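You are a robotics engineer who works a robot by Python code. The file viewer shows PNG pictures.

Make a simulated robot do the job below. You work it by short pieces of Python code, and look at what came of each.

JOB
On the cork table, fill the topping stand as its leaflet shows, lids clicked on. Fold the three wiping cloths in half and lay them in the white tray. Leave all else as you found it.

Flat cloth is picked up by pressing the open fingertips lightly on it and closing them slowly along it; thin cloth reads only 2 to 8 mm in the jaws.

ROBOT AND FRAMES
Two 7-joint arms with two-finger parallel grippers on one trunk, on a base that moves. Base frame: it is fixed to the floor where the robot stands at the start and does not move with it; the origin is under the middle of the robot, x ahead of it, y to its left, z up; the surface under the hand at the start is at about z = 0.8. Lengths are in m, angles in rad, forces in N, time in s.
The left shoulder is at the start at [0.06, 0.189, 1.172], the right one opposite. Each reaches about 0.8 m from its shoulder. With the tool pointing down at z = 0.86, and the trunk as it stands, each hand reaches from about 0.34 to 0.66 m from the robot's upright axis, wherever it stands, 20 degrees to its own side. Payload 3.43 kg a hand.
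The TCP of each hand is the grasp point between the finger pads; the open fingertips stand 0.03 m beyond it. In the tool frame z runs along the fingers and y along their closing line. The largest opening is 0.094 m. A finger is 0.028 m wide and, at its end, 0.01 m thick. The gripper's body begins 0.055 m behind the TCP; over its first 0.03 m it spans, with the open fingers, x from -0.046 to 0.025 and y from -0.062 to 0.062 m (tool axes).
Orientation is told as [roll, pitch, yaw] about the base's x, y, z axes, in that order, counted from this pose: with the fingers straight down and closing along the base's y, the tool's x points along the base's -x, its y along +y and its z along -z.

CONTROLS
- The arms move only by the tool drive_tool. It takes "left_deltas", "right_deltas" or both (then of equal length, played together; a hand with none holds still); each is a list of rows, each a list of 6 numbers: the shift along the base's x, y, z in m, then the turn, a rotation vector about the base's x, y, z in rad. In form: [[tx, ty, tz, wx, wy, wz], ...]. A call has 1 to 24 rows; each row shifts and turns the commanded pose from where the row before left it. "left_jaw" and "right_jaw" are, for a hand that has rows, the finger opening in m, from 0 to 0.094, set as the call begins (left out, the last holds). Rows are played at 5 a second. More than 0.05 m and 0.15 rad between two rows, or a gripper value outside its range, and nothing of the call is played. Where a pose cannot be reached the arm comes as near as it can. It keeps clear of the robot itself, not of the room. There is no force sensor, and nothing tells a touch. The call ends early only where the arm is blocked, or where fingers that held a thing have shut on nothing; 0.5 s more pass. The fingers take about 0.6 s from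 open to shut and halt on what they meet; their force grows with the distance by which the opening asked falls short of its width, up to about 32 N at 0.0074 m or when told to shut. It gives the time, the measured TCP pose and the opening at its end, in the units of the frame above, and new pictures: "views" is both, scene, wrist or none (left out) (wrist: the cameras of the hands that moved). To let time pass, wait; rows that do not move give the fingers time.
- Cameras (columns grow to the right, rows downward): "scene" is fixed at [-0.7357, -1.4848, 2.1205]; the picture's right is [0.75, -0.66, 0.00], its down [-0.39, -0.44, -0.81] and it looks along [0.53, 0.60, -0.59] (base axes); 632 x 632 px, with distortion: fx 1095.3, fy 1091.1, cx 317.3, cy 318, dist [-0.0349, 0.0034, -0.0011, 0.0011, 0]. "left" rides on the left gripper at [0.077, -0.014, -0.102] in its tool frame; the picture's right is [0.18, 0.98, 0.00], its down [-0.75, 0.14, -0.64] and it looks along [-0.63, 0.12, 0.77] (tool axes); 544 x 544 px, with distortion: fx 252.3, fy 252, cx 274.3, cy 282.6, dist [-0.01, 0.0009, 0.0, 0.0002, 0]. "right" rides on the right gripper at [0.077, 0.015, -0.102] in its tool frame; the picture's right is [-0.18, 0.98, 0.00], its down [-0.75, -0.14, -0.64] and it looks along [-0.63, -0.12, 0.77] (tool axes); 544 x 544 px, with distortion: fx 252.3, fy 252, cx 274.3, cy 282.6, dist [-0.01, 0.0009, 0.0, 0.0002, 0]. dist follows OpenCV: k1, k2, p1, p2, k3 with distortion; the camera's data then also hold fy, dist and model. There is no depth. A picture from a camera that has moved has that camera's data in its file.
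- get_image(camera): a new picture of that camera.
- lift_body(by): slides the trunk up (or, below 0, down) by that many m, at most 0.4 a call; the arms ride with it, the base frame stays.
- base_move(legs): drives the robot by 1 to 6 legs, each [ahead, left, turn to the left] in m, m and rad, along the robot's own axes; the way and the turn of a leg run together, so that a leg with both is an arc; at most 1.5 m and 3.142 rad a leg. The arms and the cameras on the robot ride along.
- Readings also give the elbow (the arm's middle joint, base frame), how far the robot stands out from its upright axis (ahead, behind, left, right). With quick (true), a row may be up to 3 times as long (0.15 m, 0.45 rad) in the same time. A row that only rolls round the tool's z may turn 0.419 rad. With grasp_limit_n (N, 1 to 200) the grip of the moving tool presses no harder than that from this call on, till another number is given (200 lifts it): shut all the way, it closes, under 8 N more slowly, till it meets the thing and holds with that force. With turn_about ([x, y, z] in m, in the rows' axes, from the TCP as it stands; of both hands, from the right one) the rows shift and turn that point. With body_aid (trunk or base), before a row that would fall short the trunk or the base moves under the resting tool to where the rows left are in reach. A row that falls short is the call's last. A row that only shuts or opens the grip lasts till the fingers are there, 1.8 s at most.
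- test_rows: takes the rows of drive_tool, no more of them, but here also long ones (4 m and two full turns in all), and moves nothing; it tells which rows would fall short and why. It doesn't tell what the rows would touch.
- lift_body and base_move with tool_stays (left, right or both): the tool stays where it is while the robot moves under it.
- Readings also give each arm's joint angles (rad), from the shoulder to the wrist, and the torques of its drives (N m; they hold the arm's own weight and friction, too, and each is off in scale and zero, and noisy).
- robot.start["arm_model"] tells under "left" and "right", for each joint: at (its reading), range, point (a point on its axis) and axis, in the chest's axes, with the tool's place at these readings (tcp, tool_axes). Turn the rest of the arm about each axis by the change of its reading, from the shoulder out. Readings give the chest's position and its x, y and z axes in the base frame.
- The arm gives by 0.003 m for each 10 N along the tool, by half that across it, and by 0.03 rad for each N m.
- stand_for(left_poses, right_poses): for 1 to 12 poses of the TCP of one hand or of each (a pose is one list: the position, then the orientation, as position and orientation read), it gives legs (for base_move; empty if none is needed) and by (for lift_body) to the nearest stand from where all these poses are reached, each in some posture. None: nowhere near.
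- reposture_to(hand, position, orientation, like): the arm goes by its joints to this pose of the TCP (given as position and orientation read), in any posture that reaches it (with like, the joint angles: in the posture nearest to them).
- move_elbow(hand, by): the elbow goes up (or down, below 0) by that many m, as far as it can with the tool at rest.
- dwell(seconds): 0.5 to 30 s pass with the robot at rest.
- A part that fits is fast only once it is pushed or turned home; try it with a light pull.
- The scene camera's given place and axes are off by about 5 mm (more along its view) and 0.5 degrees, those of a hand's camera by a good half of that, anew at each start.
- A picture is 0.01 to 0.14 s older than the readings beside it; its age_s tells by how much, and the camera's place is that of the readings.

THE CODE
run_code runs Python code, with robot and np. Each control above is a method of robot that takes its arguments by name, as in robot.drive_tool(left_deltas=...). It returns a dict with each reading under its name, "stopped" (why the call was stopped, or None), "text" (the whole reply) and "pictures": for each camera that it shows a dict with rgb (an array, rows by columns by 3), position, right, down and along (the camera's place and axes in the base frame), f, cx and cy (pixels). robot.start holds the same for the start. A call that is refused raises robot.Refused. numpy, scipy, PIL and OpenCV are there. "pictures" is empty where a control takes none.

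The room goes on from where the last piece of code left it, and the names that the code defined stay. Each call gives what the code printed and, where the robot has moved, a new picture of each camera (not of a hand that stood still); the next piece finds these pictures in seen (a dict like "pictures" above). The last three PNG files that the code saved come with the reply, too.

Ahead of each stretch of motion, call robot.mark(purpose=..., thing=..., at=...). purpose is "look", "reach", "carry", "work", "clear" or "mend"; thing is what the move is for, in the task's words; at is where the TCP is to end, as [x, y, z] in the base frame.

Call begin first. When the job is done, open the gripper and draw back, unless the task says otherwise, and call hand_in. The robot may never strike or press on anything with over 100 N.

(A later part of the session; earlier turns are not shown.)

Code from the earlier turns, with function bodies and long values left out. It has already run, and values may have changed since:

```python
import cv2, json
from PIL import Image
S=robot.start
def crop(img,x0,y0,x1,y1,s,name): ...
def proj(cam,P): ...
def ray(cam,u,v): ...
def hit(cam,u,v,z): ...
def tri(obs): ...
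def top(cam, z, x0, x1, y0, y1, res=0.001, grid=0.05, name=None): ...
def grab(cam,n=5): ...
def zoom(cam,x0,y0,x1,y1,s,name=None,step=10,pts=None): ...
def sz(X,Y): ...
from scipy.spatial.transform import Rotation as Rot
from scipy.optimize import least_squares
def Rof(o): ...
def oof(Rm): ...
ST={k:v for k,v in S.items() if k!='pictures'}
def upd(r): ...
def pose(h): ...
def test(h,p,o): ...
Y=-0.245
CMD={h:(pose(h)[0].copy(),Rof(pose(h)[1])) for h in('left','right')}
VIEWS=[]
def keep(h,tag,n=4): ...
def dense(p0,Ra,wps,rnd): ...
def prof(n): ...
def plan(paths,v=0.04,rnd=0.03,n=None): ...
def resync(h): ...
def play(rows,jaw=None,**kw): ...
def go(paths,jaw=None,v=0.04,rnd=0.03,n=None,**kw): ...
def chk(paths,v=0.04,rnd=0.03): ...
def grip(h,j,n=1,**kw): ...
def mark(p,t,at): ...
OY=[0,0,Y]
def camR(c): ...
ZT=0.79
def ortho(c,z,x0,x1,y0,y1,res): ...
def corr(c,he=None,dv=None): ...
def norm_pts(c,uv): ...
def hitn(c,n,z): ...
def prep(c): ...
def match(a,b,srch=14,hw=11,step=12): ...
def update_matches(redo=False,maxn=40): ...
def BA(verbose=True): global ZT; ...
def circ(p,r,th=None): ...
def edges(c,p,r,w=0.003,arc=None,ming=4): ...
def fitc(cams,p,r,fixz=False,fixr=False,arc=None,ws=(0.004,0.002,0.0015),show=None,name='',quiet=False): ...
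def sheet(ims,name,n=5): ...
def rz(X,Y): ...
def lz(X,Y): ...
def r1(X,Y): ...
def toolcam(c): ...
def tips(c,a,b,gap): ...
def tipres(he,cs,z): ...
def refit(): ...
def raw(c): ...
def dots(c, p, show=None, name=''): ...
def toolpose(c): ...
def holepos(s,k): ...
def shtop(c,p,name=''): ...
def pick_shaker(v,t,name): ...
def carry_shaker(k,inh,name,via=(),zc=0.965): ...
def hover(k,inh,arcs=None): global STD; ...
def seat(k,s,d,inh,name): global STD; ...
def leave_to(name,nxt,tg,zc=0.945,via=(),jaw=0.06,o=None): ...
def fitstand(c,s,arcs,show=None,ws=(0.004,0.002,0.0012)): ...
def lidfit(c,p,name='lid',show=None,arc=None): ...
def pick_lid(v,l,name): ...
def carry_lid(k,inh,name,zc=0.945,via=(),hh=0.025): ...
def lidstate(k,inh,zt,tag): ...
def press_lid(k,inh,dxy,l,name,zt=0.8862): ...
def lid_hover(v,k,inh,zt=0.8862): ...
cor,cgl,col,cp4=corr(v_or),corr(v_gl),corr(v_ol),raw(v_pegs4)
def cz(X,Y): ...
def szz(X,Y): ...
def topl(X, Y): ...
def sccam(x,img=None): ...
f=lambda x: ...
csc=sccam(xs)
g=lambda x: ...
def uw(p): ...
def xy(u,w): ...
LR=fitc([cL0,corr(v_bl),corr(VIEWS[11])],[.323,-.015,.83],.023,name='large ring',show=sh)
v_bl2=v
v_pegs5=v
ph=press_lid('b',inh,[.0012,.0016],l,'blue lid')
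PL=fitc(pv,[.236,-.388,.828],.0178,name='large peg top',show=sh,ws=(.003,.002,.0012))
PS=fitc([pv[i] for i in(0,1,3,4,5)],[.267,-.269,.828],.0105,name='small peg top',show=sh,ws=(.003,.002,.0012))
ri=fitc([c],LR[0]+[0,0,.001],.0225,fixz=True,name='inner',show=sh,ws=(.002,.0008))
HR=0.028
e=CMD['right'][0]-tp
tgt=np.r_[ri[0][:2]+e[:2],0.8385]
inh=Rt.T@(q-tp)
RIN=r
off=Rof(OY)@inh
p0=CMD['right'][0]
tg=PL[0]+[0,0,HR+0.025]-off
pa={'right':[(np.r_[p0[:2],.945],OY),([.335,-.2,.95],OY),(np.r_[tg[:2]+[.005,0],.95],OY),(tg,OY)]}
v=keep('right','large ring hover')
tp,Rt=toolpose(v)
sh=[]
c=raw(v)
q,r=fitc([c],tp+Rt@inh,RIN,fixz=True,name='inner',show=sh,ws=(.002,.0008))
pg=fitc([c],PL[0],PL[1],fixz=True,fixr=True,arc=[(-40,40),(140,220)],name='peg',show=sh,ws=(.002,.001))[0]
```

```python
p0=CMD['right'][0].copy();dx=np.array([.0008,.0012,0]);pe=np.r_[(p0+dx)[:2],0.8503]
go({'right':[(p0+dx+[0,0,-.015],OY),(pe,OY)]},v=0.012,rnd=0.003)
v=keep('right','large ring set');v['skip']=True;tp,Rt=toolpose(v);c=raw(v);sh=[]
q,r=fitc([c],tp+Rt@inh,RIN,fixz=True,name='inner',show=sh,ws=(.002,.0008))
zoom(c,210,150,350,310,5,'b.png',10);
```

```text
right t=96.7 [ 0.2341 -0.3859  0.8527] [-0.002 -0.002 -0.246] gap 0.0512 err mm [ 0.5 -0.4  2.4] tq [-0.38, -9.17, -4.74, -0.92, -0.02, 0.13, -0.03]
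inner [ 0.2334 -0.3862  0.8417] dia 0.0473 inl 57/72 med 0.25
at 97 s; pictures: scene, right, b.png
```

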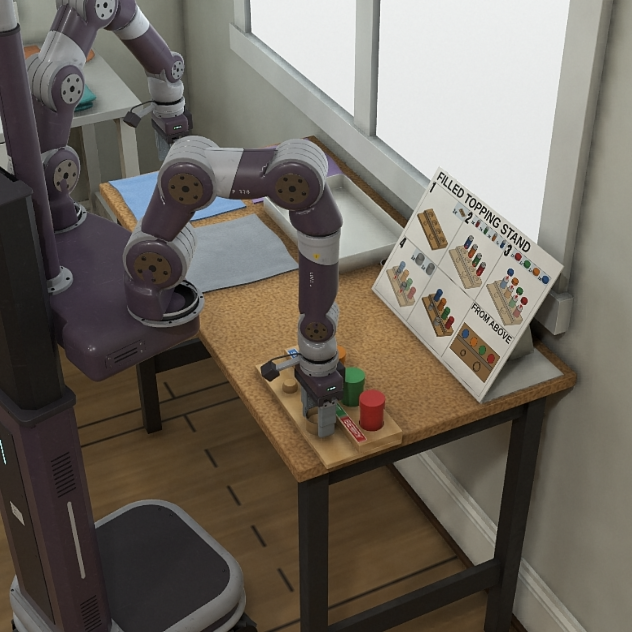

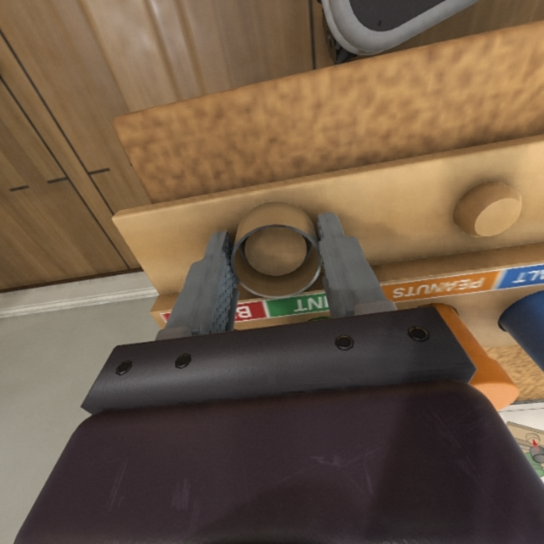

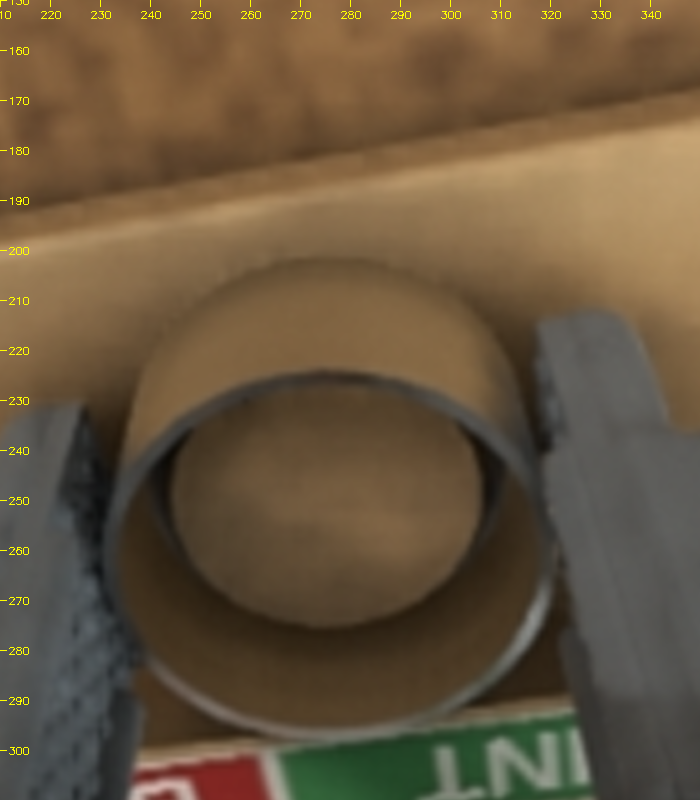

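```python
AM=S['arm_model']
def fk(h,q):
    m=AM[h];Rm=np.eye(3);t=np.zeros(3);pts=[]
    for i in range(7):
        a=np.array(m['axis'][i]);a=a/np.linalg.norm(a);p=np.array(m['point'][i]);Ri=Rot.from_rotvec(a*(q[i]-m['at'][i])).as_matrix()
        pts.append(Rm@p+t);t=t+Rm@(p-Ri@p);Rm=Rm@Ri
    return Rm@np.array(m['tcp'])+t,Rm@np.array(m['tool_axes']).T,np.array(pts)
def ik(h,p,Rw,base,q0=None,dz=0):
    Rb=Rot.from_euler('z',base[2]).as_matrix();pc=Rb.T@(np.array(p)-[base[0],base[1],1.172+dz]);Rc=Rb.T@Rw
    lo,hi=np.array(AM[h]['range']).T;lo=lo+.03;hi=hi-.03;sg=1 if h=='left' else -1
    if q0 is None:
        a=np.arctan2(pc[1]-.189*sg,pc[0]-.06);yw=oof(Rc)[2]
        q0=np.array([a*sg,.7,.4,1.6,0,.4,(yw-a)*sg])
    q0=np.clip(q0,lo+1e-3,hi-1e-3)
    def f(q):
        P,Rr,_=fk(h,q);return np.r_[(P-pc)*100,Rot.from_matrix(Rr@Rc.T).as_rotvec()*20,(q-q0)*.02]
    s=least_squares(f,q0,bounds=(lo,hi));r=f(s.x)
    return s.x,np.linalg.norm(r[:3])/100,np.linalg.norm(r[3:6])/20
U=np.array([np.cos(Y),np.sin(Y),0]);Wv=np.array([-np.sin(Y),np.cos(Y),0]);Zv=np.array([0,0,1.])
def P3(u,w,z): return U*u+Wv*w+Zv*z
def Rt_(yaw,toward=None,ang=0):
    # tool down with this yaw; the wrist leans toward the horizontal direction 'toward' by ang
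    Rm=Rof([0,0,yaw])
    if ang: Rm=Rot.from_rotvec(np.cross(Zv,toward)*ang).as_matrix()@Rm
    return Rm
print('fk check',fk('right',ST['right_joint angles'])[0]+[0,0,1.172],pose('right')[0])
YL=Y-np.pi/2;YR=Y+np.pi/2
tests={'ring':('right',P3(.697,.08,.838),Rt_(YL,Wv,.26)),'ringup':('right',P3(.69,.095,.92),Rt_(YL,Wv,.26)),'peg':('right',P3(.318,-.1945,.85),Rt_(Y,-U,.26)),
'greyR':('right',P3(.408,.215,.83),Rt_(YR)),'greyL':('left',P3(.408,.425,.83),Rt_(YL)),'greyRup':('right',P3(.43,.215,1.0),Rt_(YR)),'greyLup':('left',P3(.43,.425,1.0),Rt_(YL)),
'blueR':('right',P3(.413,.515,.83),Rt_(YR)),'blueL':('left',P3(.413,.725,.83),Rt_(YL)),
'trayR':('right',P3(.74,.175,.96),Rt_(YR,-U,.35)),'trayL':('left',P3(.74,.385,.96),Rt_(YL,-U,.35)),'trayR2':('right',P3(.64,.175,.84),Rt_(YR,-U,.3)),'trayL2':('left',P3(.64,.385,.84),Rt_(YL,-U,.3)),
'purR':('right',P3(.70,.51,.83),Rt_(YR)),'purL':('left',P3(.70,.72,.83),Rt_(YL))}
for b in[(.09,.35),(.11,.35),(.22,.40)]:
    print(b)
    for k,(h,p,Rm) in tests.items():
        q,e,er=ik(h,p,Rm,np.r_[xy(*b),Y]);print('  ',k,q.round(2),'%.3f %.3f'%(e,er))
for uv in[(75,400),(100,600),(200,330),(95,378)]:
    d=ray(csc,*uv);print(uv,[(csc['position']+d*(yy-csc['position'][1])/d[1]).round(3).tolist() for yy in(-.05,-.1,-.25)])
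print('legs',[uw(hit(csc,*uv,0.0)).round(3) for uv in[(153,432)]],[uw(hit(csc,*uv,.80)).round(3) for uv in[(300,476),(577,373),(99,183),(313,135)]])
```

```text
fk check [ 0.23332391 -0.38515219  0.85342246] [ 0.2341 -0.3859  0.8527]
(0.09, 0.35)
   ring [ 0.05  1.4   0.06  0.8  -0.33  0.89  1.73] 0.000 0.000
   ringup [ 0.03  1.14  0.11  0.98 -0.33  0.93  1.74] 0.000 0.000
   peg [ 1.26  0.56  0.92  1.29  0.72  0.38 -1.93] 0.000 0.000
   greyR [-0.2   0.62  0.7   1.91 -0.01 -0.09 -1.36] 0.000 0.000
   greyL [-0.42  0.65  0.66  1.87  0.02 -0.04 -1.17] 0.000 0.000
   greyRup [-0.19  0.18  0.42  2.14  0.    0.4  -1.39] 0.000 0.000
   greyLup [-0.39  0.23  0.4   2.07 -0.    0.44 -1.18] 0.000 0.000
   blueR [-0.93  0.98  0.36  1.37  0.    0.44 -0.64] 0.000 0.000
   blueL [ 0.61  0.71  0.59  1.76 -0.01  0.08 -2.17] 0.000 0.000
   trayR [-0.02  0.97  0.17  1.12 -0.01  0.53 -1.53] 0.000 0.000
   trayL [-0.29  1.08  0.11  0.99 -0.16  0.64 -1.17] 0.000 0.000
   trayR2 [-0.03  0.93  0.42  1.38 -0.07  0.12 -1.47] 0.000 0.000
   trayL2 [-0.35  0.95  0.47  1.19 -0.4   0.26 -0.85] 0.000 0.000
   purR [-0.56  1.73 -0.22  0.49  0.    0.93 -1.01] 0.034 0.200
   purL [ 0.32  1.62 -0.22  0.77 -0.    0.93 -1.89] 0.006 0.045
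(0.11, 0.35)
   ring [ 0.06  1.29  0.14  0.94 -0.37  0.79  1.78] 0.000 0.000
   ringup [ 0.03  1.04  0.17  1.1  -0.35  0.85  1.78] 0.000 0.000
   peg [ 1.31  0.54  0.95  1.3   0.73  0.38 -1.99] 0.000 0.000
   greyR [-0.22  0.59  0.74  1.96 -0.01 -0.15 -1.35] 0.000 0.000
   greyL [-0.45  0.62  0.7   1.91  0.01 -0.09 -1.13] 0.000 0.000
   greyRup [-0.2   0.14  0.43  2.21  0.    0.37 -1.37] 0.000 0.000
   greyLup [-0.42  0.18  0.42  2.14 -0.    0.4  -1.15] 0.000 0.000
   blueR [-0.97  0.94  0.38  1.41  0.    0.4  -0.61] 0.000 0.000
   blueL [ 0.65  0.68  0.63  1.8  -0.03  0.04 -2.19] 0.000 0.000
   trayR [-0.03  0.89  0.22  1.23 -0.02  0.46 -1.53] 0.000 0.000
   trayL [-0.3   0.98  0.17  1.1  -0.19  0.57 -1.13] 0.000 0.000
   trayR2 [-0.03  0.85  0.52  1.41 -0.13  0.06 -1.41] 0.000 0.000
   trayL2 [-0.36  0.85  0.63  1.18 -0.47  0.23 -0.76] 0.000 0.000
   purR [-0.58  1.71 -0.22  0.55  0.    0.93 -0.99] 0.026 0.166
   purL [ 0.33  1.58 -0.22  0.84 -0.    0.93 -1.9 ] 0.000 0.004
(0.22, 0.4)
   ring [ 0.19  0.84  0.58  1.29 -0.61  0.46  1.94] 0.000 0.000
   ringup [ 0.16  0.64  0.49  1.5  -0.52  0.53  1.87] 0.000 0.000
   peg [ 1.61  0.76  0.61  1.38  0.6   0.47 -2.15] 0.000 0.000
   greyR [-0.02  0.49  1.03  2.15 -0.   -0.53 -1.55] 0.000 0.000
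   greyL [-0.91  0.55  0.82  2.04  0.   -0.26 -0.66] 0.000 0.000
   greyRup [-0.02 -0.21  0.6   2.54  0.    0.22 -1.56] 0.000 0.000
   greyLup [-0.83  0.05  0.44  2.36 -0.    0.29 -0.74] 0.000 0.000
   blueR [-1.16  0.73  0.57  1.73  0.01  0.11 -0.42] 0.000 0.000
   blueL [ 0.79  0.54  0.86  2.07  0.   -0.32 -2.37] 0.000 0.000
   trayR [ 0.1   0.51  0.47  1.65  0.2   0.17 -1.86] 0.000 0.000
   trayL [-0.48  0.63  0.44  1.42 -0.45  0.37 -0.69] 0.000 0.000
   trayR2 [ 0.12  0.66  0.65  1.8  -0.14 -0.27 -1.55] 0.000 0.000
   trayL2 [-0.6   0.4   1.29  1.01 -0.72  0.26 -0.29] 0.000 0.000
   purR [-0.62  1.24  0.17  1.03  0.    0.71 -0.96] 0.000 0.000
   purL [ 0.3   0.98  0.36  1.37 -0.    0.44 -1.87] 0.000 0.000
(75, 400) [[-0.064, -0.05, 0.834], [-0.087, -0.1, 0.879], [-0.158, -0.25, 1.014]]
(100, 600) [[-0.089, -0.05, 0.292], [-0.111, -0.1, 0.356], [-0.18, -0.25, 0.548]]
(200, 330) [[0.223, -0.05, 0.852], [0.189, -0.1, 0.896], [0.088, -0.25, 1.03]]
(95, 378) [[-0.017, -0.05, 0.861], [-0.042, -0.1, 0.905], [-0.118, -0.25, 1.037]]
legs [array([0.307, 0.696])] [array([ 0.24 , -0.401]), array([ 0.841, -0.399]), array([0.268, 0.762]), array([0.861, 0.744])]
at 97 s; pictures: none, as the robot has not moved
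```

```python
p0=CMD['right'][0].copy()
mark('clear','large ring',np.r_[p0[:2],.97]);grip('right',0.066)
go({'right':[(np.r_[p0[:2],.93],OY),(np.r_[p0[:2]+[.04,0],.975],OY)]},v=.04,rnd=.02)
v=keep('right','after large ring');v['skip']=True
def leg_to(x,y,th):
    b=np.array(ST['robot x, y, heading']);d=Rot.from_euler('z',-b[2]).as_matrix()[:2,:2]@(np.array([x,y])-b[:2]);t=th-b[2]
    V=np.eye(2) if abs(t)<1e-4 else np.array([[np.sin(t),-(1-np.cos(t))],[1-np.cos(t),np.sin(t)]])/t
    return [float(a) for a in np.r_[np.linalg.solve(V,d),t]]
lg=leg_to(*xy(.09,.35),Y);print(lg)
mark('reach','small ring',P3(.37,-.04,.975))
r=upd(robot.base_move(legs=[lg]));print(r['text'])
for h in('left','right'): resync(h)
print(uw(ST['robot x, y, heading'][:2]),[uw(pose(h)[0]) for h in('left','right')])
vl=keep('left','station A');vr=keep('right','station A');vs=keep('scene','station A',8)
```

```text
right t=97.2 [ 0.2342 -0.3862  0.8507] [-0.002  0.    -0.246] gap 0.0663 err mm [ 0.6 -0.7  0.4] tq [0.34, -9.31, -6.01, -0.61, -0.19, -0.07, 0.04]
right t=98.6 [ 0.2737 -0.3857  0.9763] [-0.004  0.    -0.246] gap 0.0663 err mm [ 0.1 -0.2  1.3] tq [0.52, -7.87, -6.91, -3.11, -0.07, 0.03, -0.01]
[0.13540213581532215, 0.3375458762847019, -0.248]
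clock: 101.3
left_position: [0.6334, 0.4886, 1.0392]
left_orientation: [-0.002, 0.0, -0.494]
left_finger_gap: 0.094
left_joint angles: [0.267, 0.318, 0.23, 1.953, 0.003, 0.641, -0.513]
left_joint torques: [1.34, -11.97, -8.61, -4.29, -0.03, -0.1, 0.05]
left_elbow: [0.4422, 0.4859, 1.4409]
right_position: [0.3453, -0.1262, 0.9759]
right_orientation: [-0.002, 0.0, -0.497]
right_finger_gap: 0.0663
right_joint angles: [0.747, 0.082, 0.719, 1.936, 0.002, 0.403, -0.503]
right_joint torques: [0.35, -8.64, -6.68, -3.02, -0.13, 0.0, 0.05]
right_elbow: [0.2682, -0.0098, 1.4169]
trunk travel left (down, up): [-0.745, 0.245]
robot x, y, heading: [0.1737, 0.3145, -0.25]
stands out: [0.45, 0.23, 0.35, 0.44]
chest position: [0.177, 0.3152, 1.1723]
chest axes: [[0.9688, -0.2479, -0.0016], [0.2479, 0.9688, -0.0003], [0.0016, -0.0001, 1.0]]
[0.09222889 0.34724022] [array([0.49597196, 0.62764427]), array([ 0.36559903, -0.03867663])]
at 101 s; pictures: scene, right, left
```

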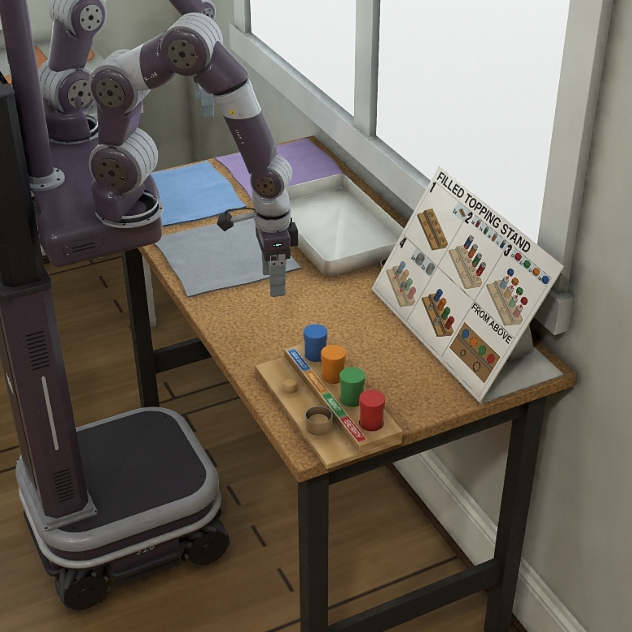

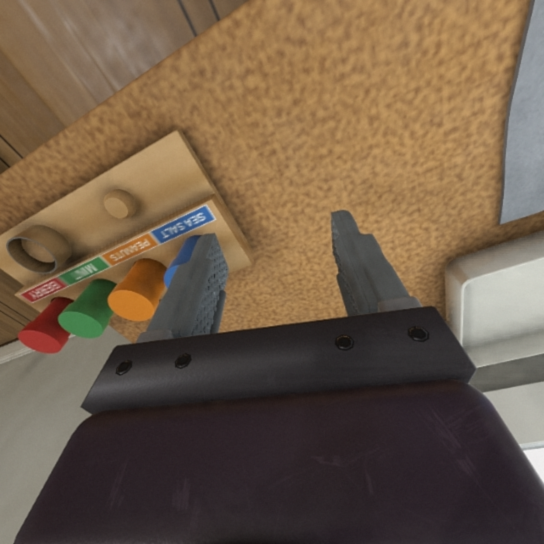

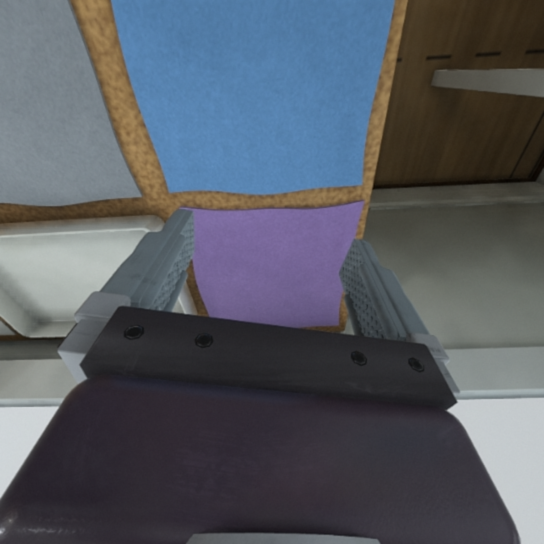

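```python
def topuw(cam,z,u0,u1,w0,w1,res=0.001,grid=0.05,name=None,pts=None):
    us=u1-np.arange(int(round((u1-u0)/res)))*res;ws=w1-np.arange(int(round((w1-w0)/res)))*res
    Wg,Ug=np.meshgrid(ws,us);P=Ug[...,None]*U+Wg[...,None]*Wv+Zv*z
    uv=proj(cam,P).astype(np.float32);im=np.ascontiguousarray(cv2.remap(cam['rgb'],uv[...,0],uv[...,1],cv2.INTER_CUBIC))
    im[((P-cam['position'])@cam['along'])<0.01]=0
    if grid:
        ov=im.copy()
        for g in np.arange(np.ceil(u0/grid-1e-6)*grid,u1,grid):
            r=int(round((u1-g)/res));cv2.line(ov,(0,r),(im.shape[1],r),(255,255,0),1)
            for m in(im,ov): cv2.putText(m,f'{g:.2f}',(2,r-2),0,0.4,(255,60,60),1)
        for g in np.arange(np.ceil(w0/grid-1e-6)*grid,w1,grid):
            c=int(round((w1-g)/res));cv2.line(ov,(c,0),(c,im.shape[0]),(255,255,0),1)
            for m in(im,ov): cv2.putText(m,f'{g:.2f}',(c+2,12),0,0.4,(255,60,60),1)
        im=cv2.addWeighted(im,0.75,ov,0.25,0)
    if pts is not None:
        for u,w in pts: cv2.circle(im,(int(round((w1-w)/res)),int(round((u1-u)/res))),2,(255,0,255),-1)
    if name: Image.fromarray(im).save(name)
    return im
c=raw(vr);sh=[]
ps=fitc([c],hit(c,115,207,PS[0][2]),PS[1],fixz=True,name='small peg',show=sh,ws=(.003,.002,.001))[0];print(ps-PS[0])
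print('grey corner',hit(c,501,225,.802),hit(col,356,234,.802))
m=match(prep(VIEWS[11]),prep(vr),srch=20)
if m: d=hitn(corr(VIEWS[11]),m[0],ZT)-hitn(c,m[1],ZT);print(len(d),np.median(d,0),d.std(0))
cb=corr(v_bl2)
a=topuw(cb,.801,.55,.8,-.05,.2,.0005,.025);b=topuw(cb,.828,.55,.8,-.05,.2,.0005,.025);d_=topuw(cb,.845,.55,.8,-.05,.2,.0005,.025)
a2=topuw(cor,.801,.55,.8,-.05,.2,.0005,.025);b2=topuw(cor,.828,.55,.8,-.05,.2,.0005,.025);d2=topuw(cor,.845,.55,.8,-.05,.2,.0005,.025)
Image.fromarray(np.vstack([np.hstack([a,b,d_]),np.hstack([a2,b2,d2])])).save('a.png')
topuw(raw(vl),.802,.25,.9,.1,.8,.0007,.05,'b.png');
```

```text
small peg [ 0.2604 -0.2724  0.8265] dia 0.0224 inl 67/72 med 0.09
[-4.87346285e-03 -2.31993967e-03  1.55500046e-09]
grey corner [0.56095387 0.0427601  0.802     ] [0.56270354 0.04516417 0.802     ]
24 [0.00568497 0.00223896 0.        ] [0.00037715 0.00015194 0.        ]
at 101 s; pictures: a.png, b.png
```

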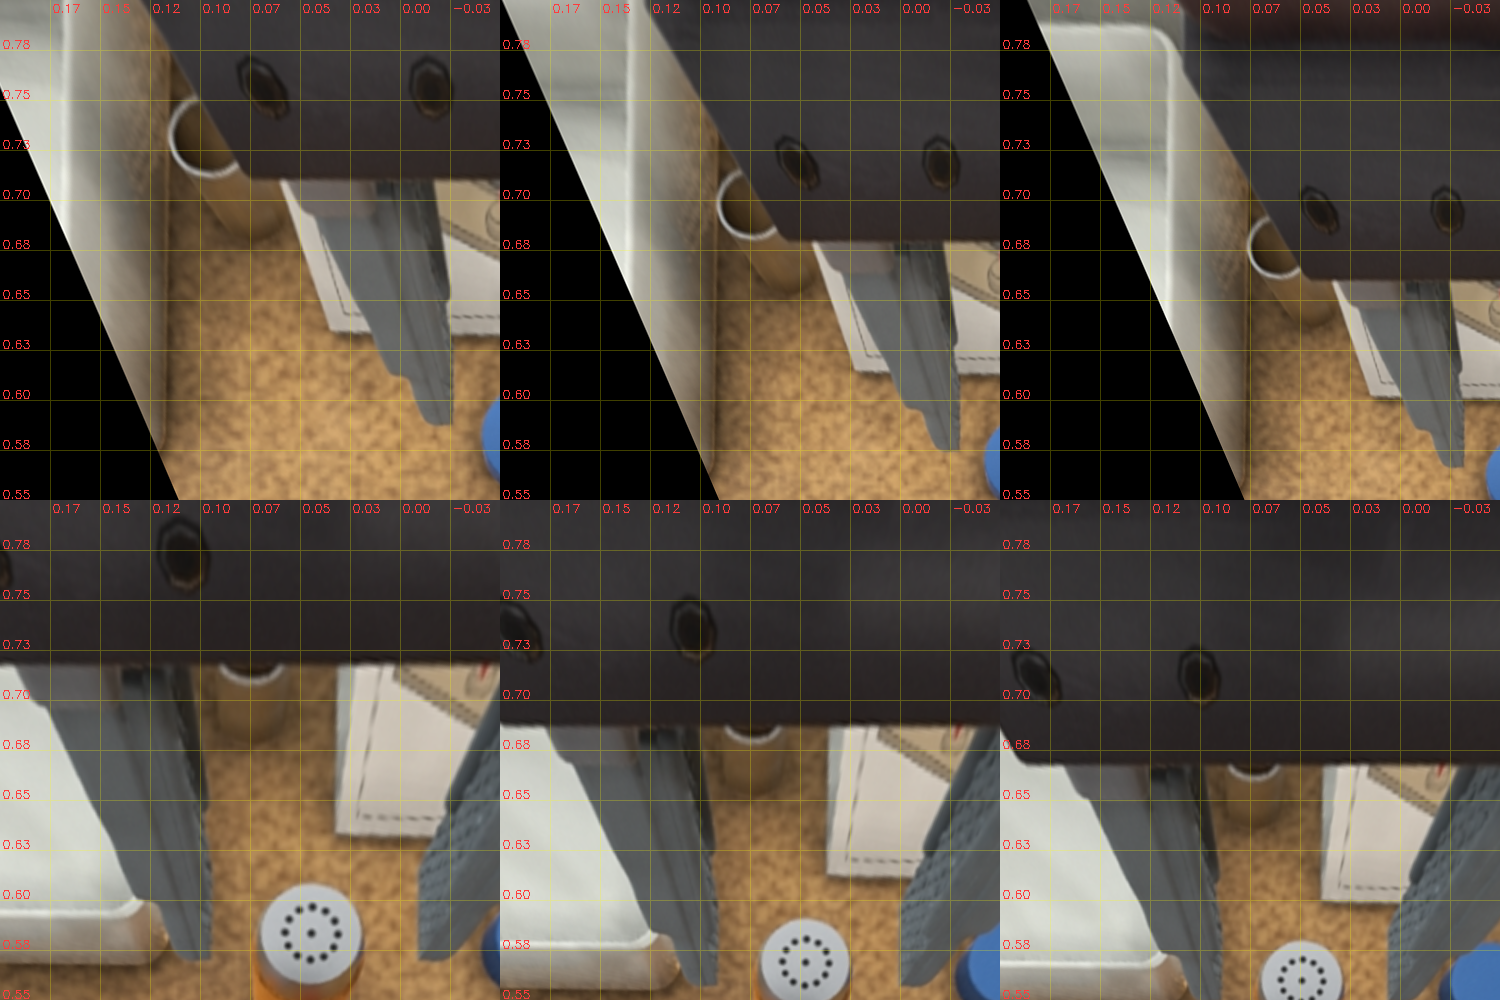

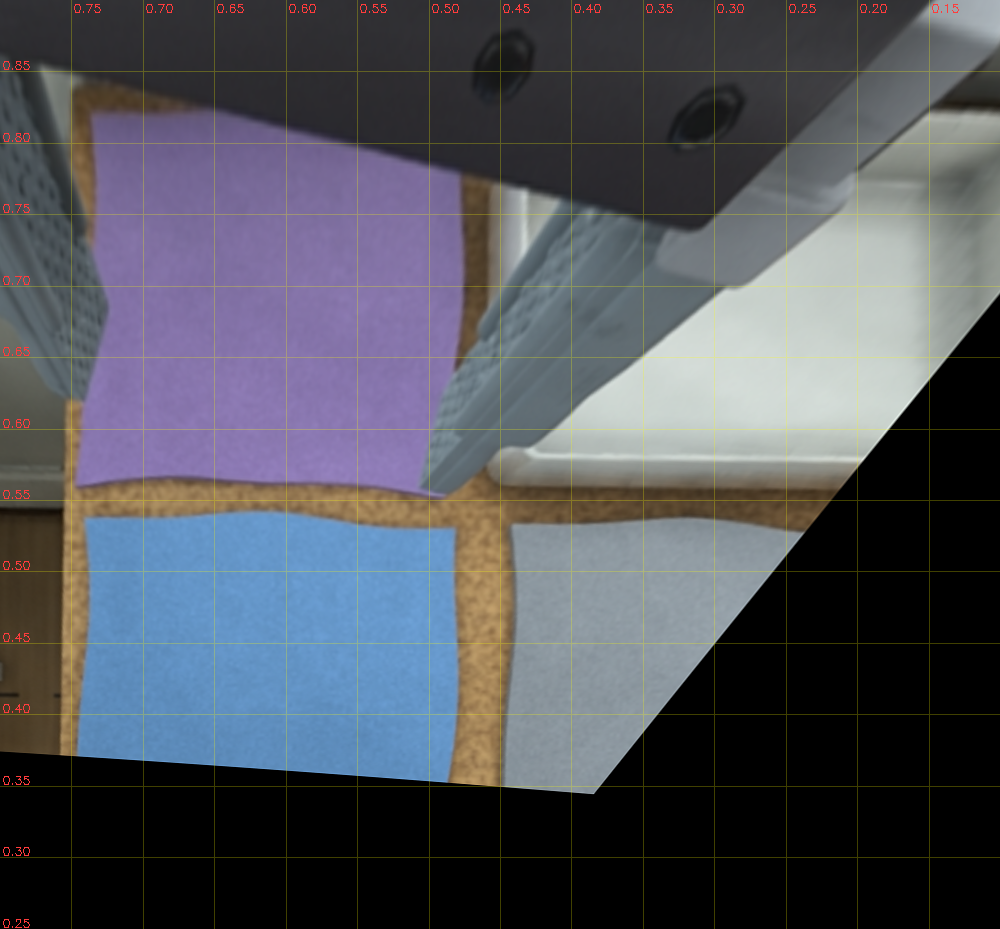

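```python
RR=Rt_(YL,Wv,.26)
gp=P3(.694,.080,.8375);hov=gp-RR[:,2]*0.075
pa={'right':[(P3(.55,.09,.965),Rt_(Y-1.3,Wv,.2)),(P3(.675,.105,.935),RR),(hov,RR)]}
r=chk(pa,.045,.04);print(r);assert 'every' in r
mark('reach','small ring',gp);go(pa,{'right':0.056},v=.045,rnd=.04)
v=keep('right','over small ring');c=raw(v);sh=[];print(ST['right_joint angles'])
ri=fitc([c],P3(.694,.071,.829),.0155,fixz=True,name='inner',show=sh,ws=(.006,.003,.0008));print(uw(ri[0]))
sheet(sh,'a.png');topuw(c,.802,.58,.82,-.05,.25,.0004,.025,'b.png');
```

```text
every row is in reach
right t=104.3 [ 0.697  -0.0717  0.9097] [ 0.    -0.262 -1.817] gap 0.055 err mm [-0.4  0.3 -0.3] tq [0.15, -18.44, -9.14, -4.77, -0.43, -0.03, -0.03]
[0.005, 1.061, 0.337, 0.812, -0.325, 0.953, 1.752]
inner [ 0.6892 -0.099   0.829 ] dia 0.0314 inl 72/72 med 0.06
[0.69262524 0.07113219]
at 104 s; pictures: scene, right, a.png, b.png
```

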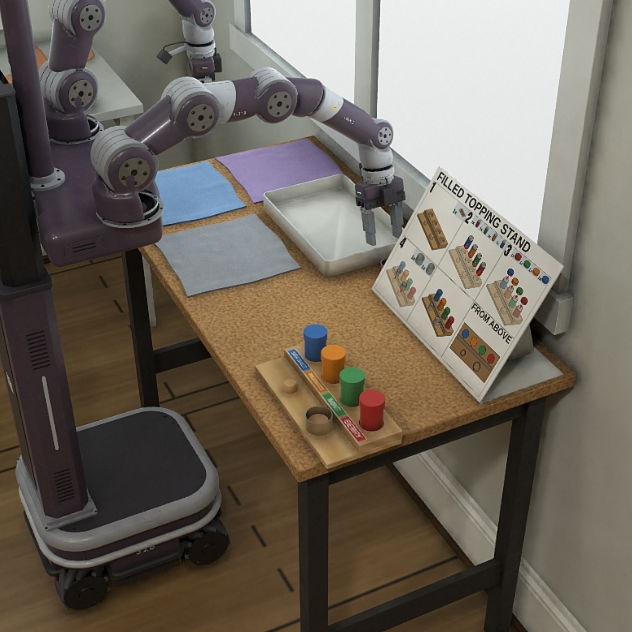

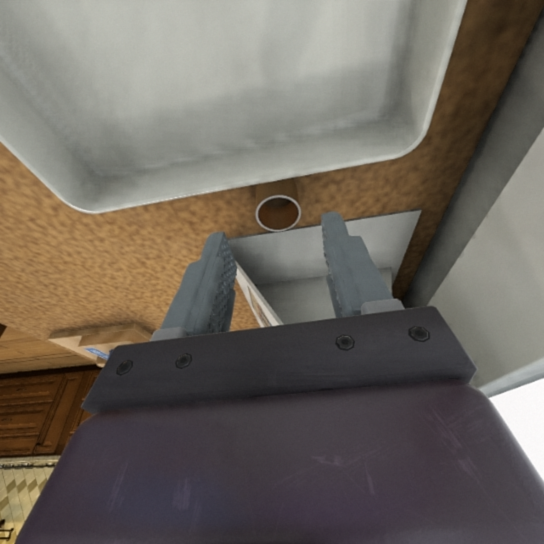

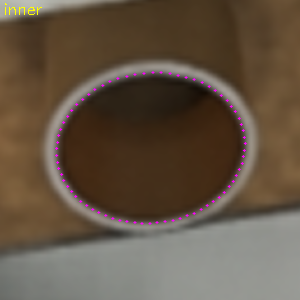

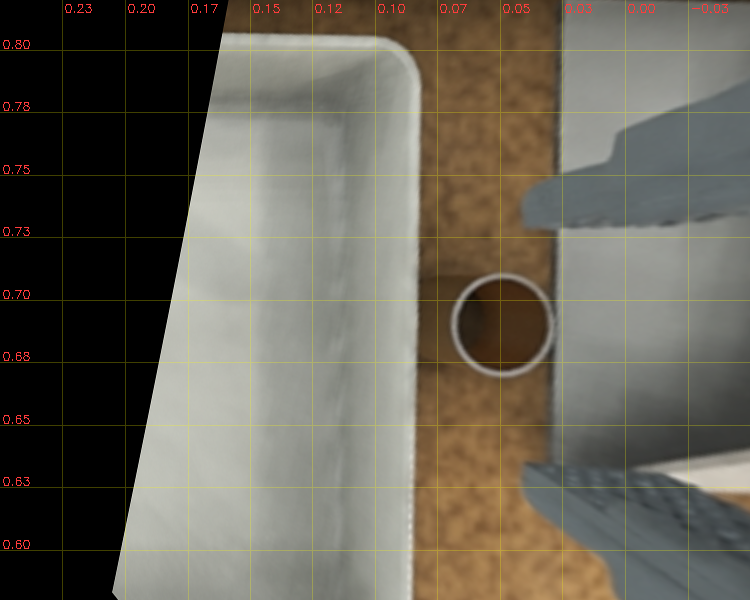

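```python
v_sr=v
u_,w_=uw(ri[0]);gp=P3(u_,w_+.008,.8375)
pa={'right':[(gp-RR[:,2]*0.05,RR),(gp,RR)]};r=chk(pa,.025,.01);print(r);assert 'every' in r
go(pa,v=.025,rnd=.01)
v0=keep('right','small ring before grip');v0['skip']=True
grip('right',0.0,grasp_limit_n=15)
v=keep('right','small ring gripped');v['skip']=True;tp,Rt=toolpose(v);c=raw(v);sh=[]
q0=fitc([raw(v0)],ri[0],ri[1],fixz=True,name='before',show=sh,ws=(.002,.0008))
q,r=fitc([c],ri[0],ri[1],fixz=True,name='inner',show=sh,ws=(.002,.0008));sheet(sh,'a.png')
inh=Rt.T@(q-tp);axh=Rt.T@np.array([0,0,-1.]);RIN=r;Rg=Rt.copy();zg=tp[2];print(inh,axh,r,oof(Rt))
```

```text
every row is in reach
right t=105.4 [ 0.6902 -0.0913  0.838 ] [ 0.002 -0.264 -1.813] gap 0.0553 err mm [-0.9 -0.1  0.5] tq [0.5, -18.0, -8.55, -4.41, -0.31, 0.12, 0.03]
right t=107.1 [ 0.6911 -0.0912  0.8379] [-0.002 -0.264 -1.814] gap 0.0372 err mm [-0.   0.   0.4] tq [0.55, -18.09, -8.41, -4.28, -0.35, -0.18, -0.01]
before [ 0.6892 -0.1001  0.829 ] dia 0.0316 inl 72/72 med 0.05
inner [ 0.6875 -0.0996  0.829 ] dia 0.0317 inl 72/72 med 0.07
[-0.00566842 -0.0003667   0.01031408] [0.25965286 0.00173617 0.96570046] 0.015846183885961075 [-1.79782826e-03 -2.62662720e-01 -1.81304791e+00]
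at 107 s; pictures: scene, right, a.png
```

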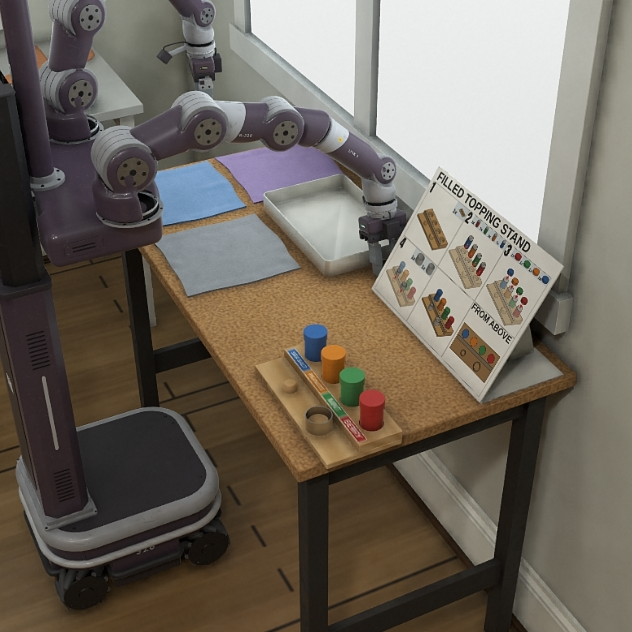

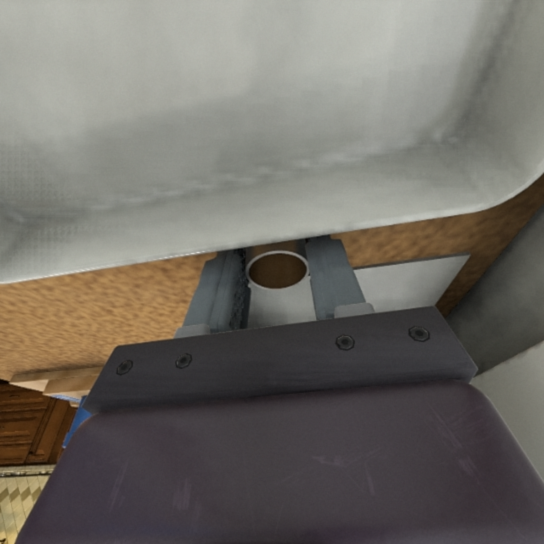

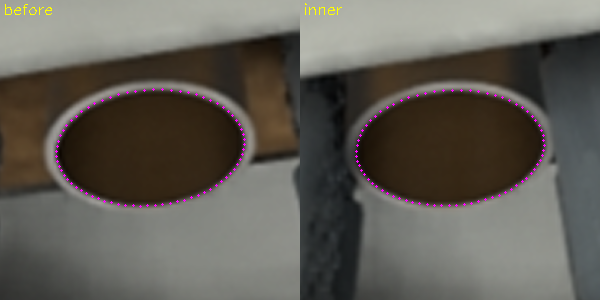

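```python
yw=Y-0.3;Rz=lambda a:Rot.from_euler('z',a).as_matrix()
RP=Rz(yw-YL)@RR
off=RP@inh;tg=ps+[0,0,HR+0.022]-off;p0=CMD['right'][0].copy()
pa={'right':[(p0-RR[:,2]*0.07,RR),(P3(.55,.07,.93),Rz(.2)@RR),(P3(.32,-.10,.94),Rz(-.15)@RP),(np.r_[tg[:2],.93],RP),(tg,RP)]}
r=chk(pa,.045,.035);print(r);assert 'every' in r
mark('carry','small ring',np.r_[tg[:2],.85]);go(pa,v=.045,rnd=.035)
v=keep('right','small ring hover');v['skip']=True;tp,Rt=toolpose(v);sh=[];c=raw(v)
q,r=fitc([c],tp+Rt@inh,RIN,fixz=True,name='inner',show=sh,ws=(.002,.0008));print('axis',Rt@axh,Rt.T@(q-tp))
pg=fitc([c],ps,PS[1],fixz=True,fixr=True,arc=(-60,60),name='peg',show=sh,ws=(.003,.002,.001))[0]
print('peg-ring',(pg-q-Rt@axh*HR)*1000)
sheet(sh,'a.png');zoom(c,210,170,350,310,6,'b.png',10,proj(c,circ(pg,PS[1])));
```

```text
every row is in reach
right t=111.4 [ 0.2528 -0.2685  0.885 ] [ 0.003 -0.264 -0.544] gap 0.0372 err mm [-0.8 -0.7 -0. ] tq [-0.1, -13.93, -6.52, -2.45, 0.0, -0.14, -0.01]
inner [ 0.2587 -0.2736  0.876 ] dia 0.0318 inl 71/72 med 0.07
axis [ 0.00358958  0.00486179 -0.99998174] [-0.00581874 -0.00054872  0.01035378]
peg [ 0.2605 -0.2744  0.8265] dia 0.0222 inl 31/31 med 0.08
peg-ring [  1.63757787  -0.99381881 -21.45423813]
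at 111 s; pictures: scene, right, a.png, b.png
```

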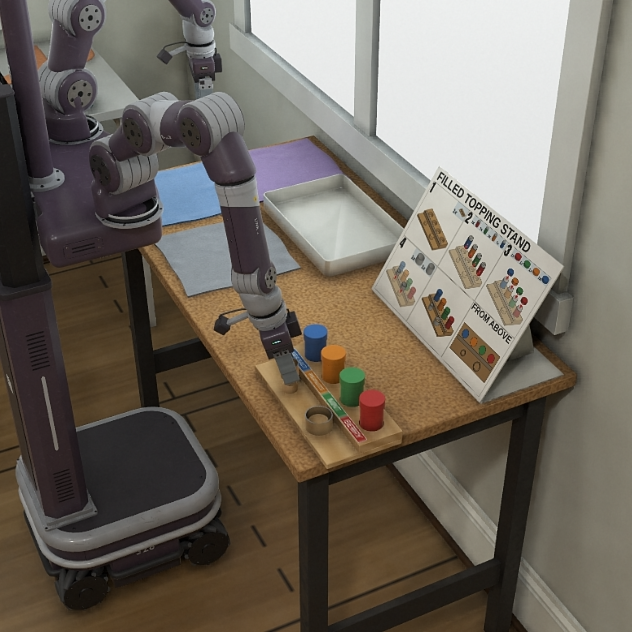

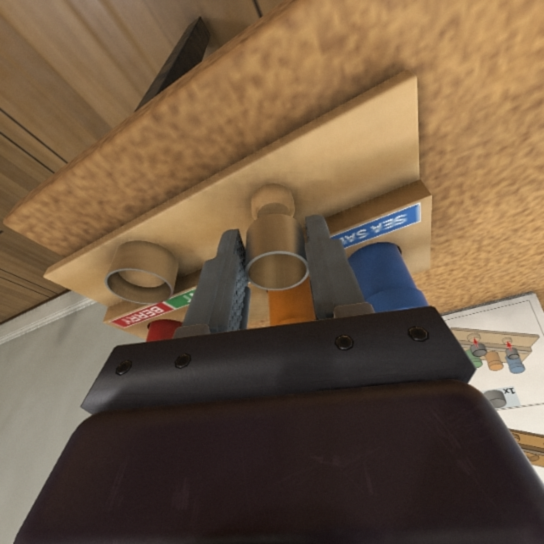

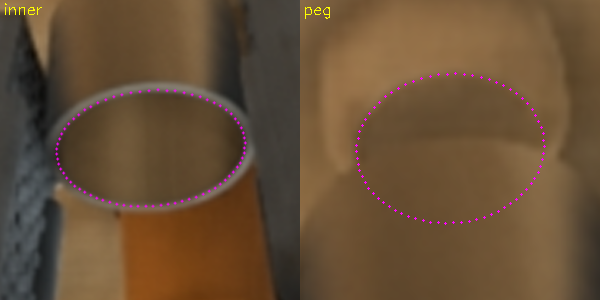

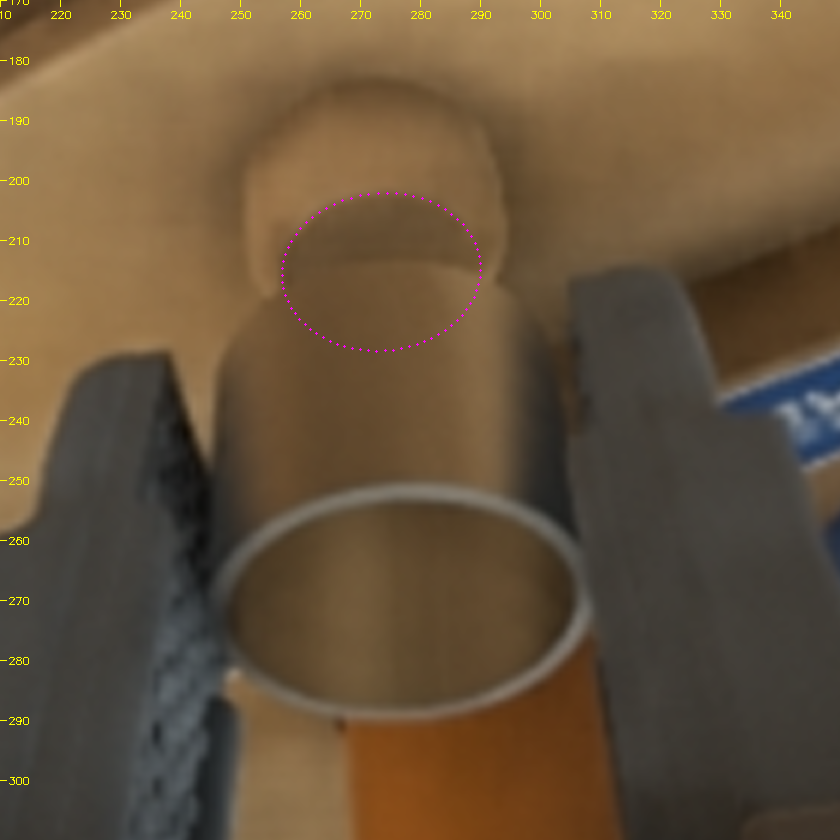

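```python
sh=[]
big=fitc([c],PL[0]+[-.004,-.004,.015],.0226,fixz=True,name='big inner',show=sh,ws=(.004,.002,.0008))
print('big scaled',c['position']+(big[0]-c['position'])*.0226/big[1])
pg2=fitc([c],pg,PS[1],fixz=True,arc=(-95,95),name='peg free r',show=sh,ws=(.001,.0008))
for rr in(.0156,.0157,.0158): print(rr,(c['position']+(q-c['position'])*rr/r).round(4))
two=fitc([raw(v_sr),raw(v0)],ri[0],ri[1],name='two views',ws=(.001,.0008))
# stand pose from label strip corners and the low plate corner, compared with an earlier view
ca=raw(v_pegs5)
a=topuw(c,.8313,.25,.42,-.3,-.05,.0004,.025);b=topuw(ca,.8313,.25,.42,-.3,-.05,.0004,.025)
a2=topuw(c,.8130,.25,.42,-.3,-.05,.0004,.025);b2=topuw(ca,.8130,.25,.42,-.3,-.05,.0004,.025)
Image.fromarray(np.vstack([np.hstack([a,b]),np.hstack([a2,b2])])).save('b.png');sheet(sh,'a.png');print(uw(pg),uw(PS[0]),uw(q))
```

```text
big inner [ 0.2292 -0.3922  0.8418] dia 0.0471 inl 55/72 med 0.21
big scaled [ 0.22698651 -0.3847558   0.84657843]
peg free r [ 0.2609 -0.2748  0.8265] dia 0.0231 inl 41/46 med 0.09
0.0156 [ 0.2572 -0.2724  0.8775]
0.0157 [ 0.2577 -0.2728  0.8769]
0.0158 [ 0.2583 -0.2732  0.8764]
two views [ 0.69   -0.0974  0.8311] dia 0.0309 inl 144/144 med 0.11
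[ 0.31924339 -0.20307722] [ 0.3228256  -0.19763114] [ 0.31734917 -0.20266673]
at 111 s; pictures: b.png, a.png
```

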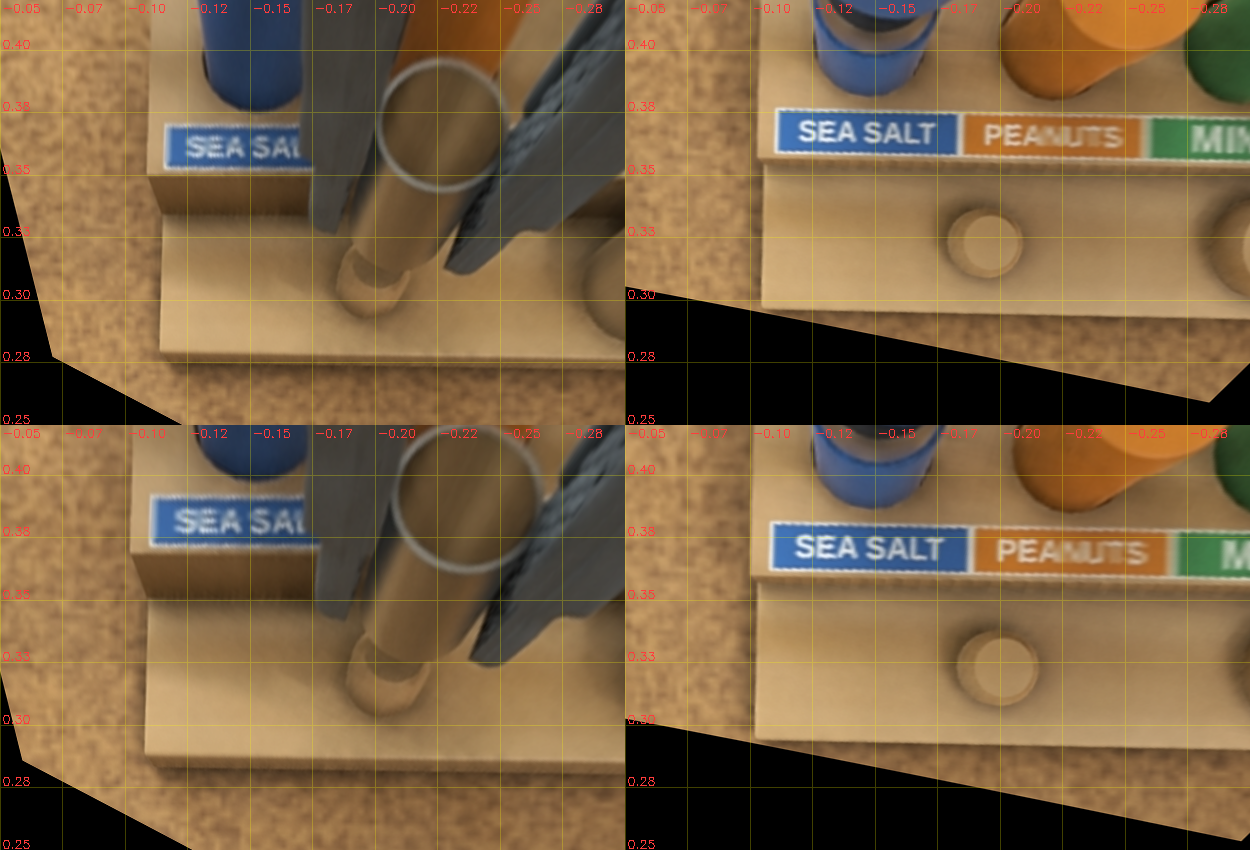

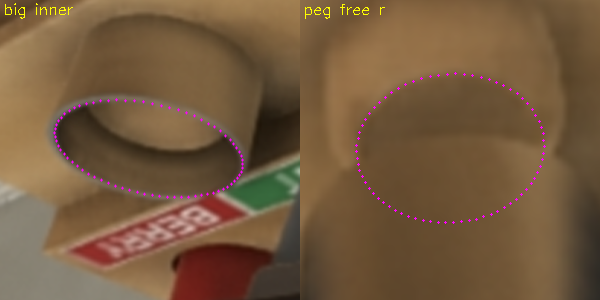

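```python
p0=CMD['right'][0].copy();dx=U*.002-Wv*.0006
go({'right':[(p0+dx+[0,0,-.012],RP),(p0+dx+[0,0,-.025],RP)]},v=0.012,rnd=0.003)
v=keep('right','small ring entering');v['skip']=True;tp,Rt=toolpose(v);c=raw(v);sh=[]
q,r=fitc([c],tp+Rt@inh,RIN,fixz=True,name='inner',show=sh,ws=(.002,.0008));print(uw(q))
zoom(c,220,170,340,310,7,'b.png',10);
```

```text
right t=112.5 [ 0.255  -0.2697  0.8599] [ 0.003 -0.262 -0.544] gap 0.0372 err mm [-0.4 -0.8 -0.1] tq [0.17, -14.14, -6.8, -2.49, 0.05, -0.32, 0.0]
inner [ 0.261  -0.275   0.8511] dia 0.0318 inl 68/72 med 0.08
[ 0.31991274 -0.20348965]
at 112 s; pictures: scene, right, b.png
```

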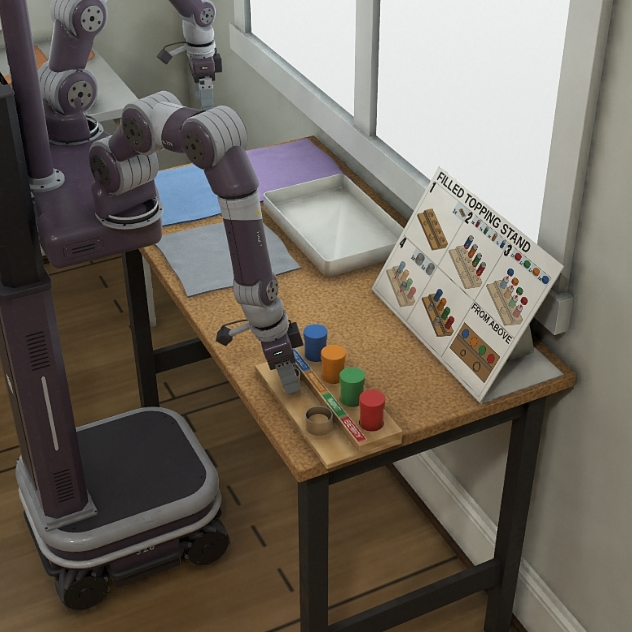

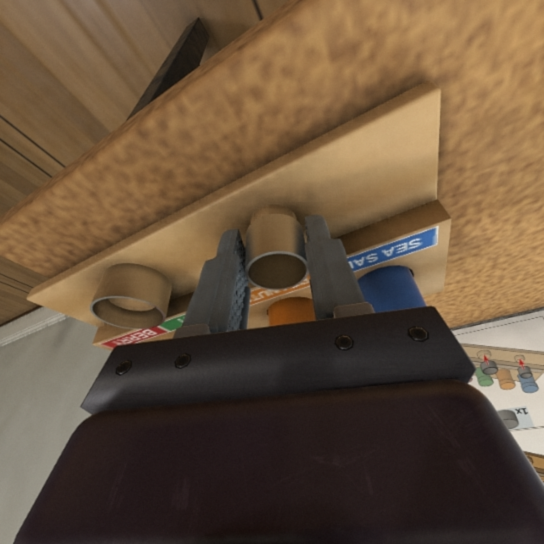

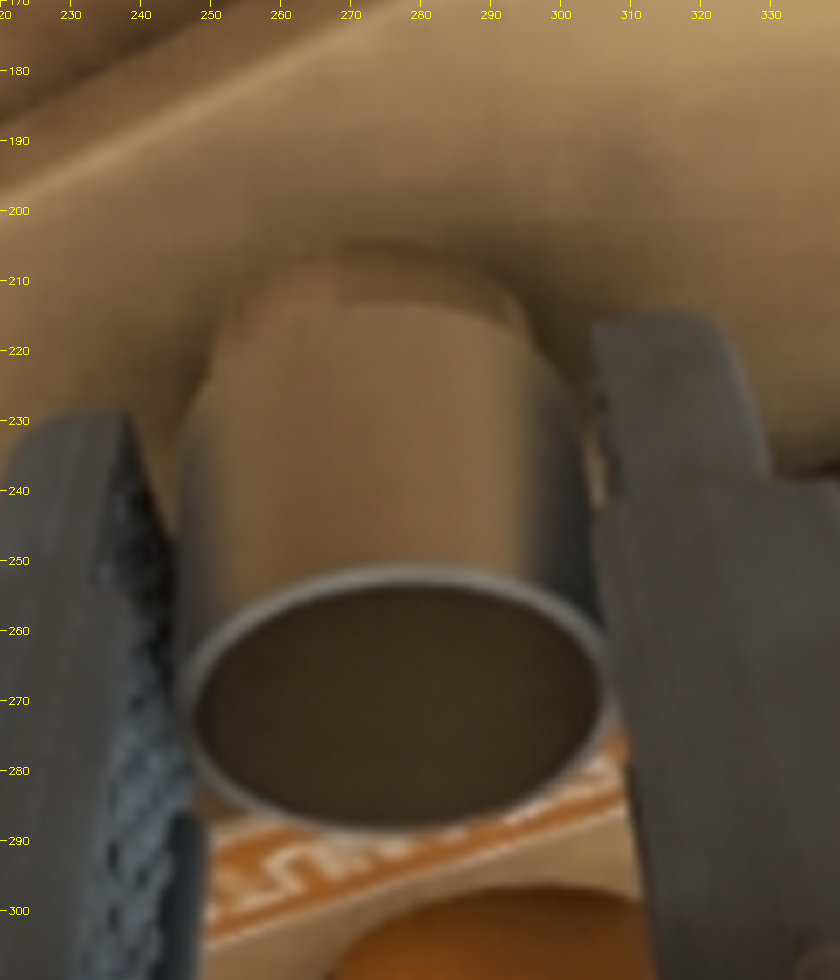

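```python
a=hit(c,274,204,.813);b=hit(c,275.5,213.3,q[2]-HR);d=(a-c['position']);d[2]=0;d/=np.linalg.norm(d)
e=(a+d*.0141)-(b+d*.0175);print('peg-ring along view mm',e@d*1000)
p0=CMD['right'][0].copy();pe=np.r_[p0[:2]+d[:2]*np.clip(e@d,-.001,.001)*.6,0.8485]
go({'right':[(pe,RP)]},n=2)
v=keep('right','small ring set');v['skip']=True;c=raw(v)
zoom(c,220,170,340,310,5,'b.png',10);
```

```text
peg-ring along view mm -2.0323060550803214
right t=113.2 [ 0.2548 -0.2688  0.8507] [ 0.    -0.264 -0.543] gap 0.0372 err mm [-0.1 -0.3  2.2] tq [-0.02, -12.1, -5.79, -2.38, 0.0, 0.14, 0.02]
at 113 s; pictures: scene, right, b.png
```

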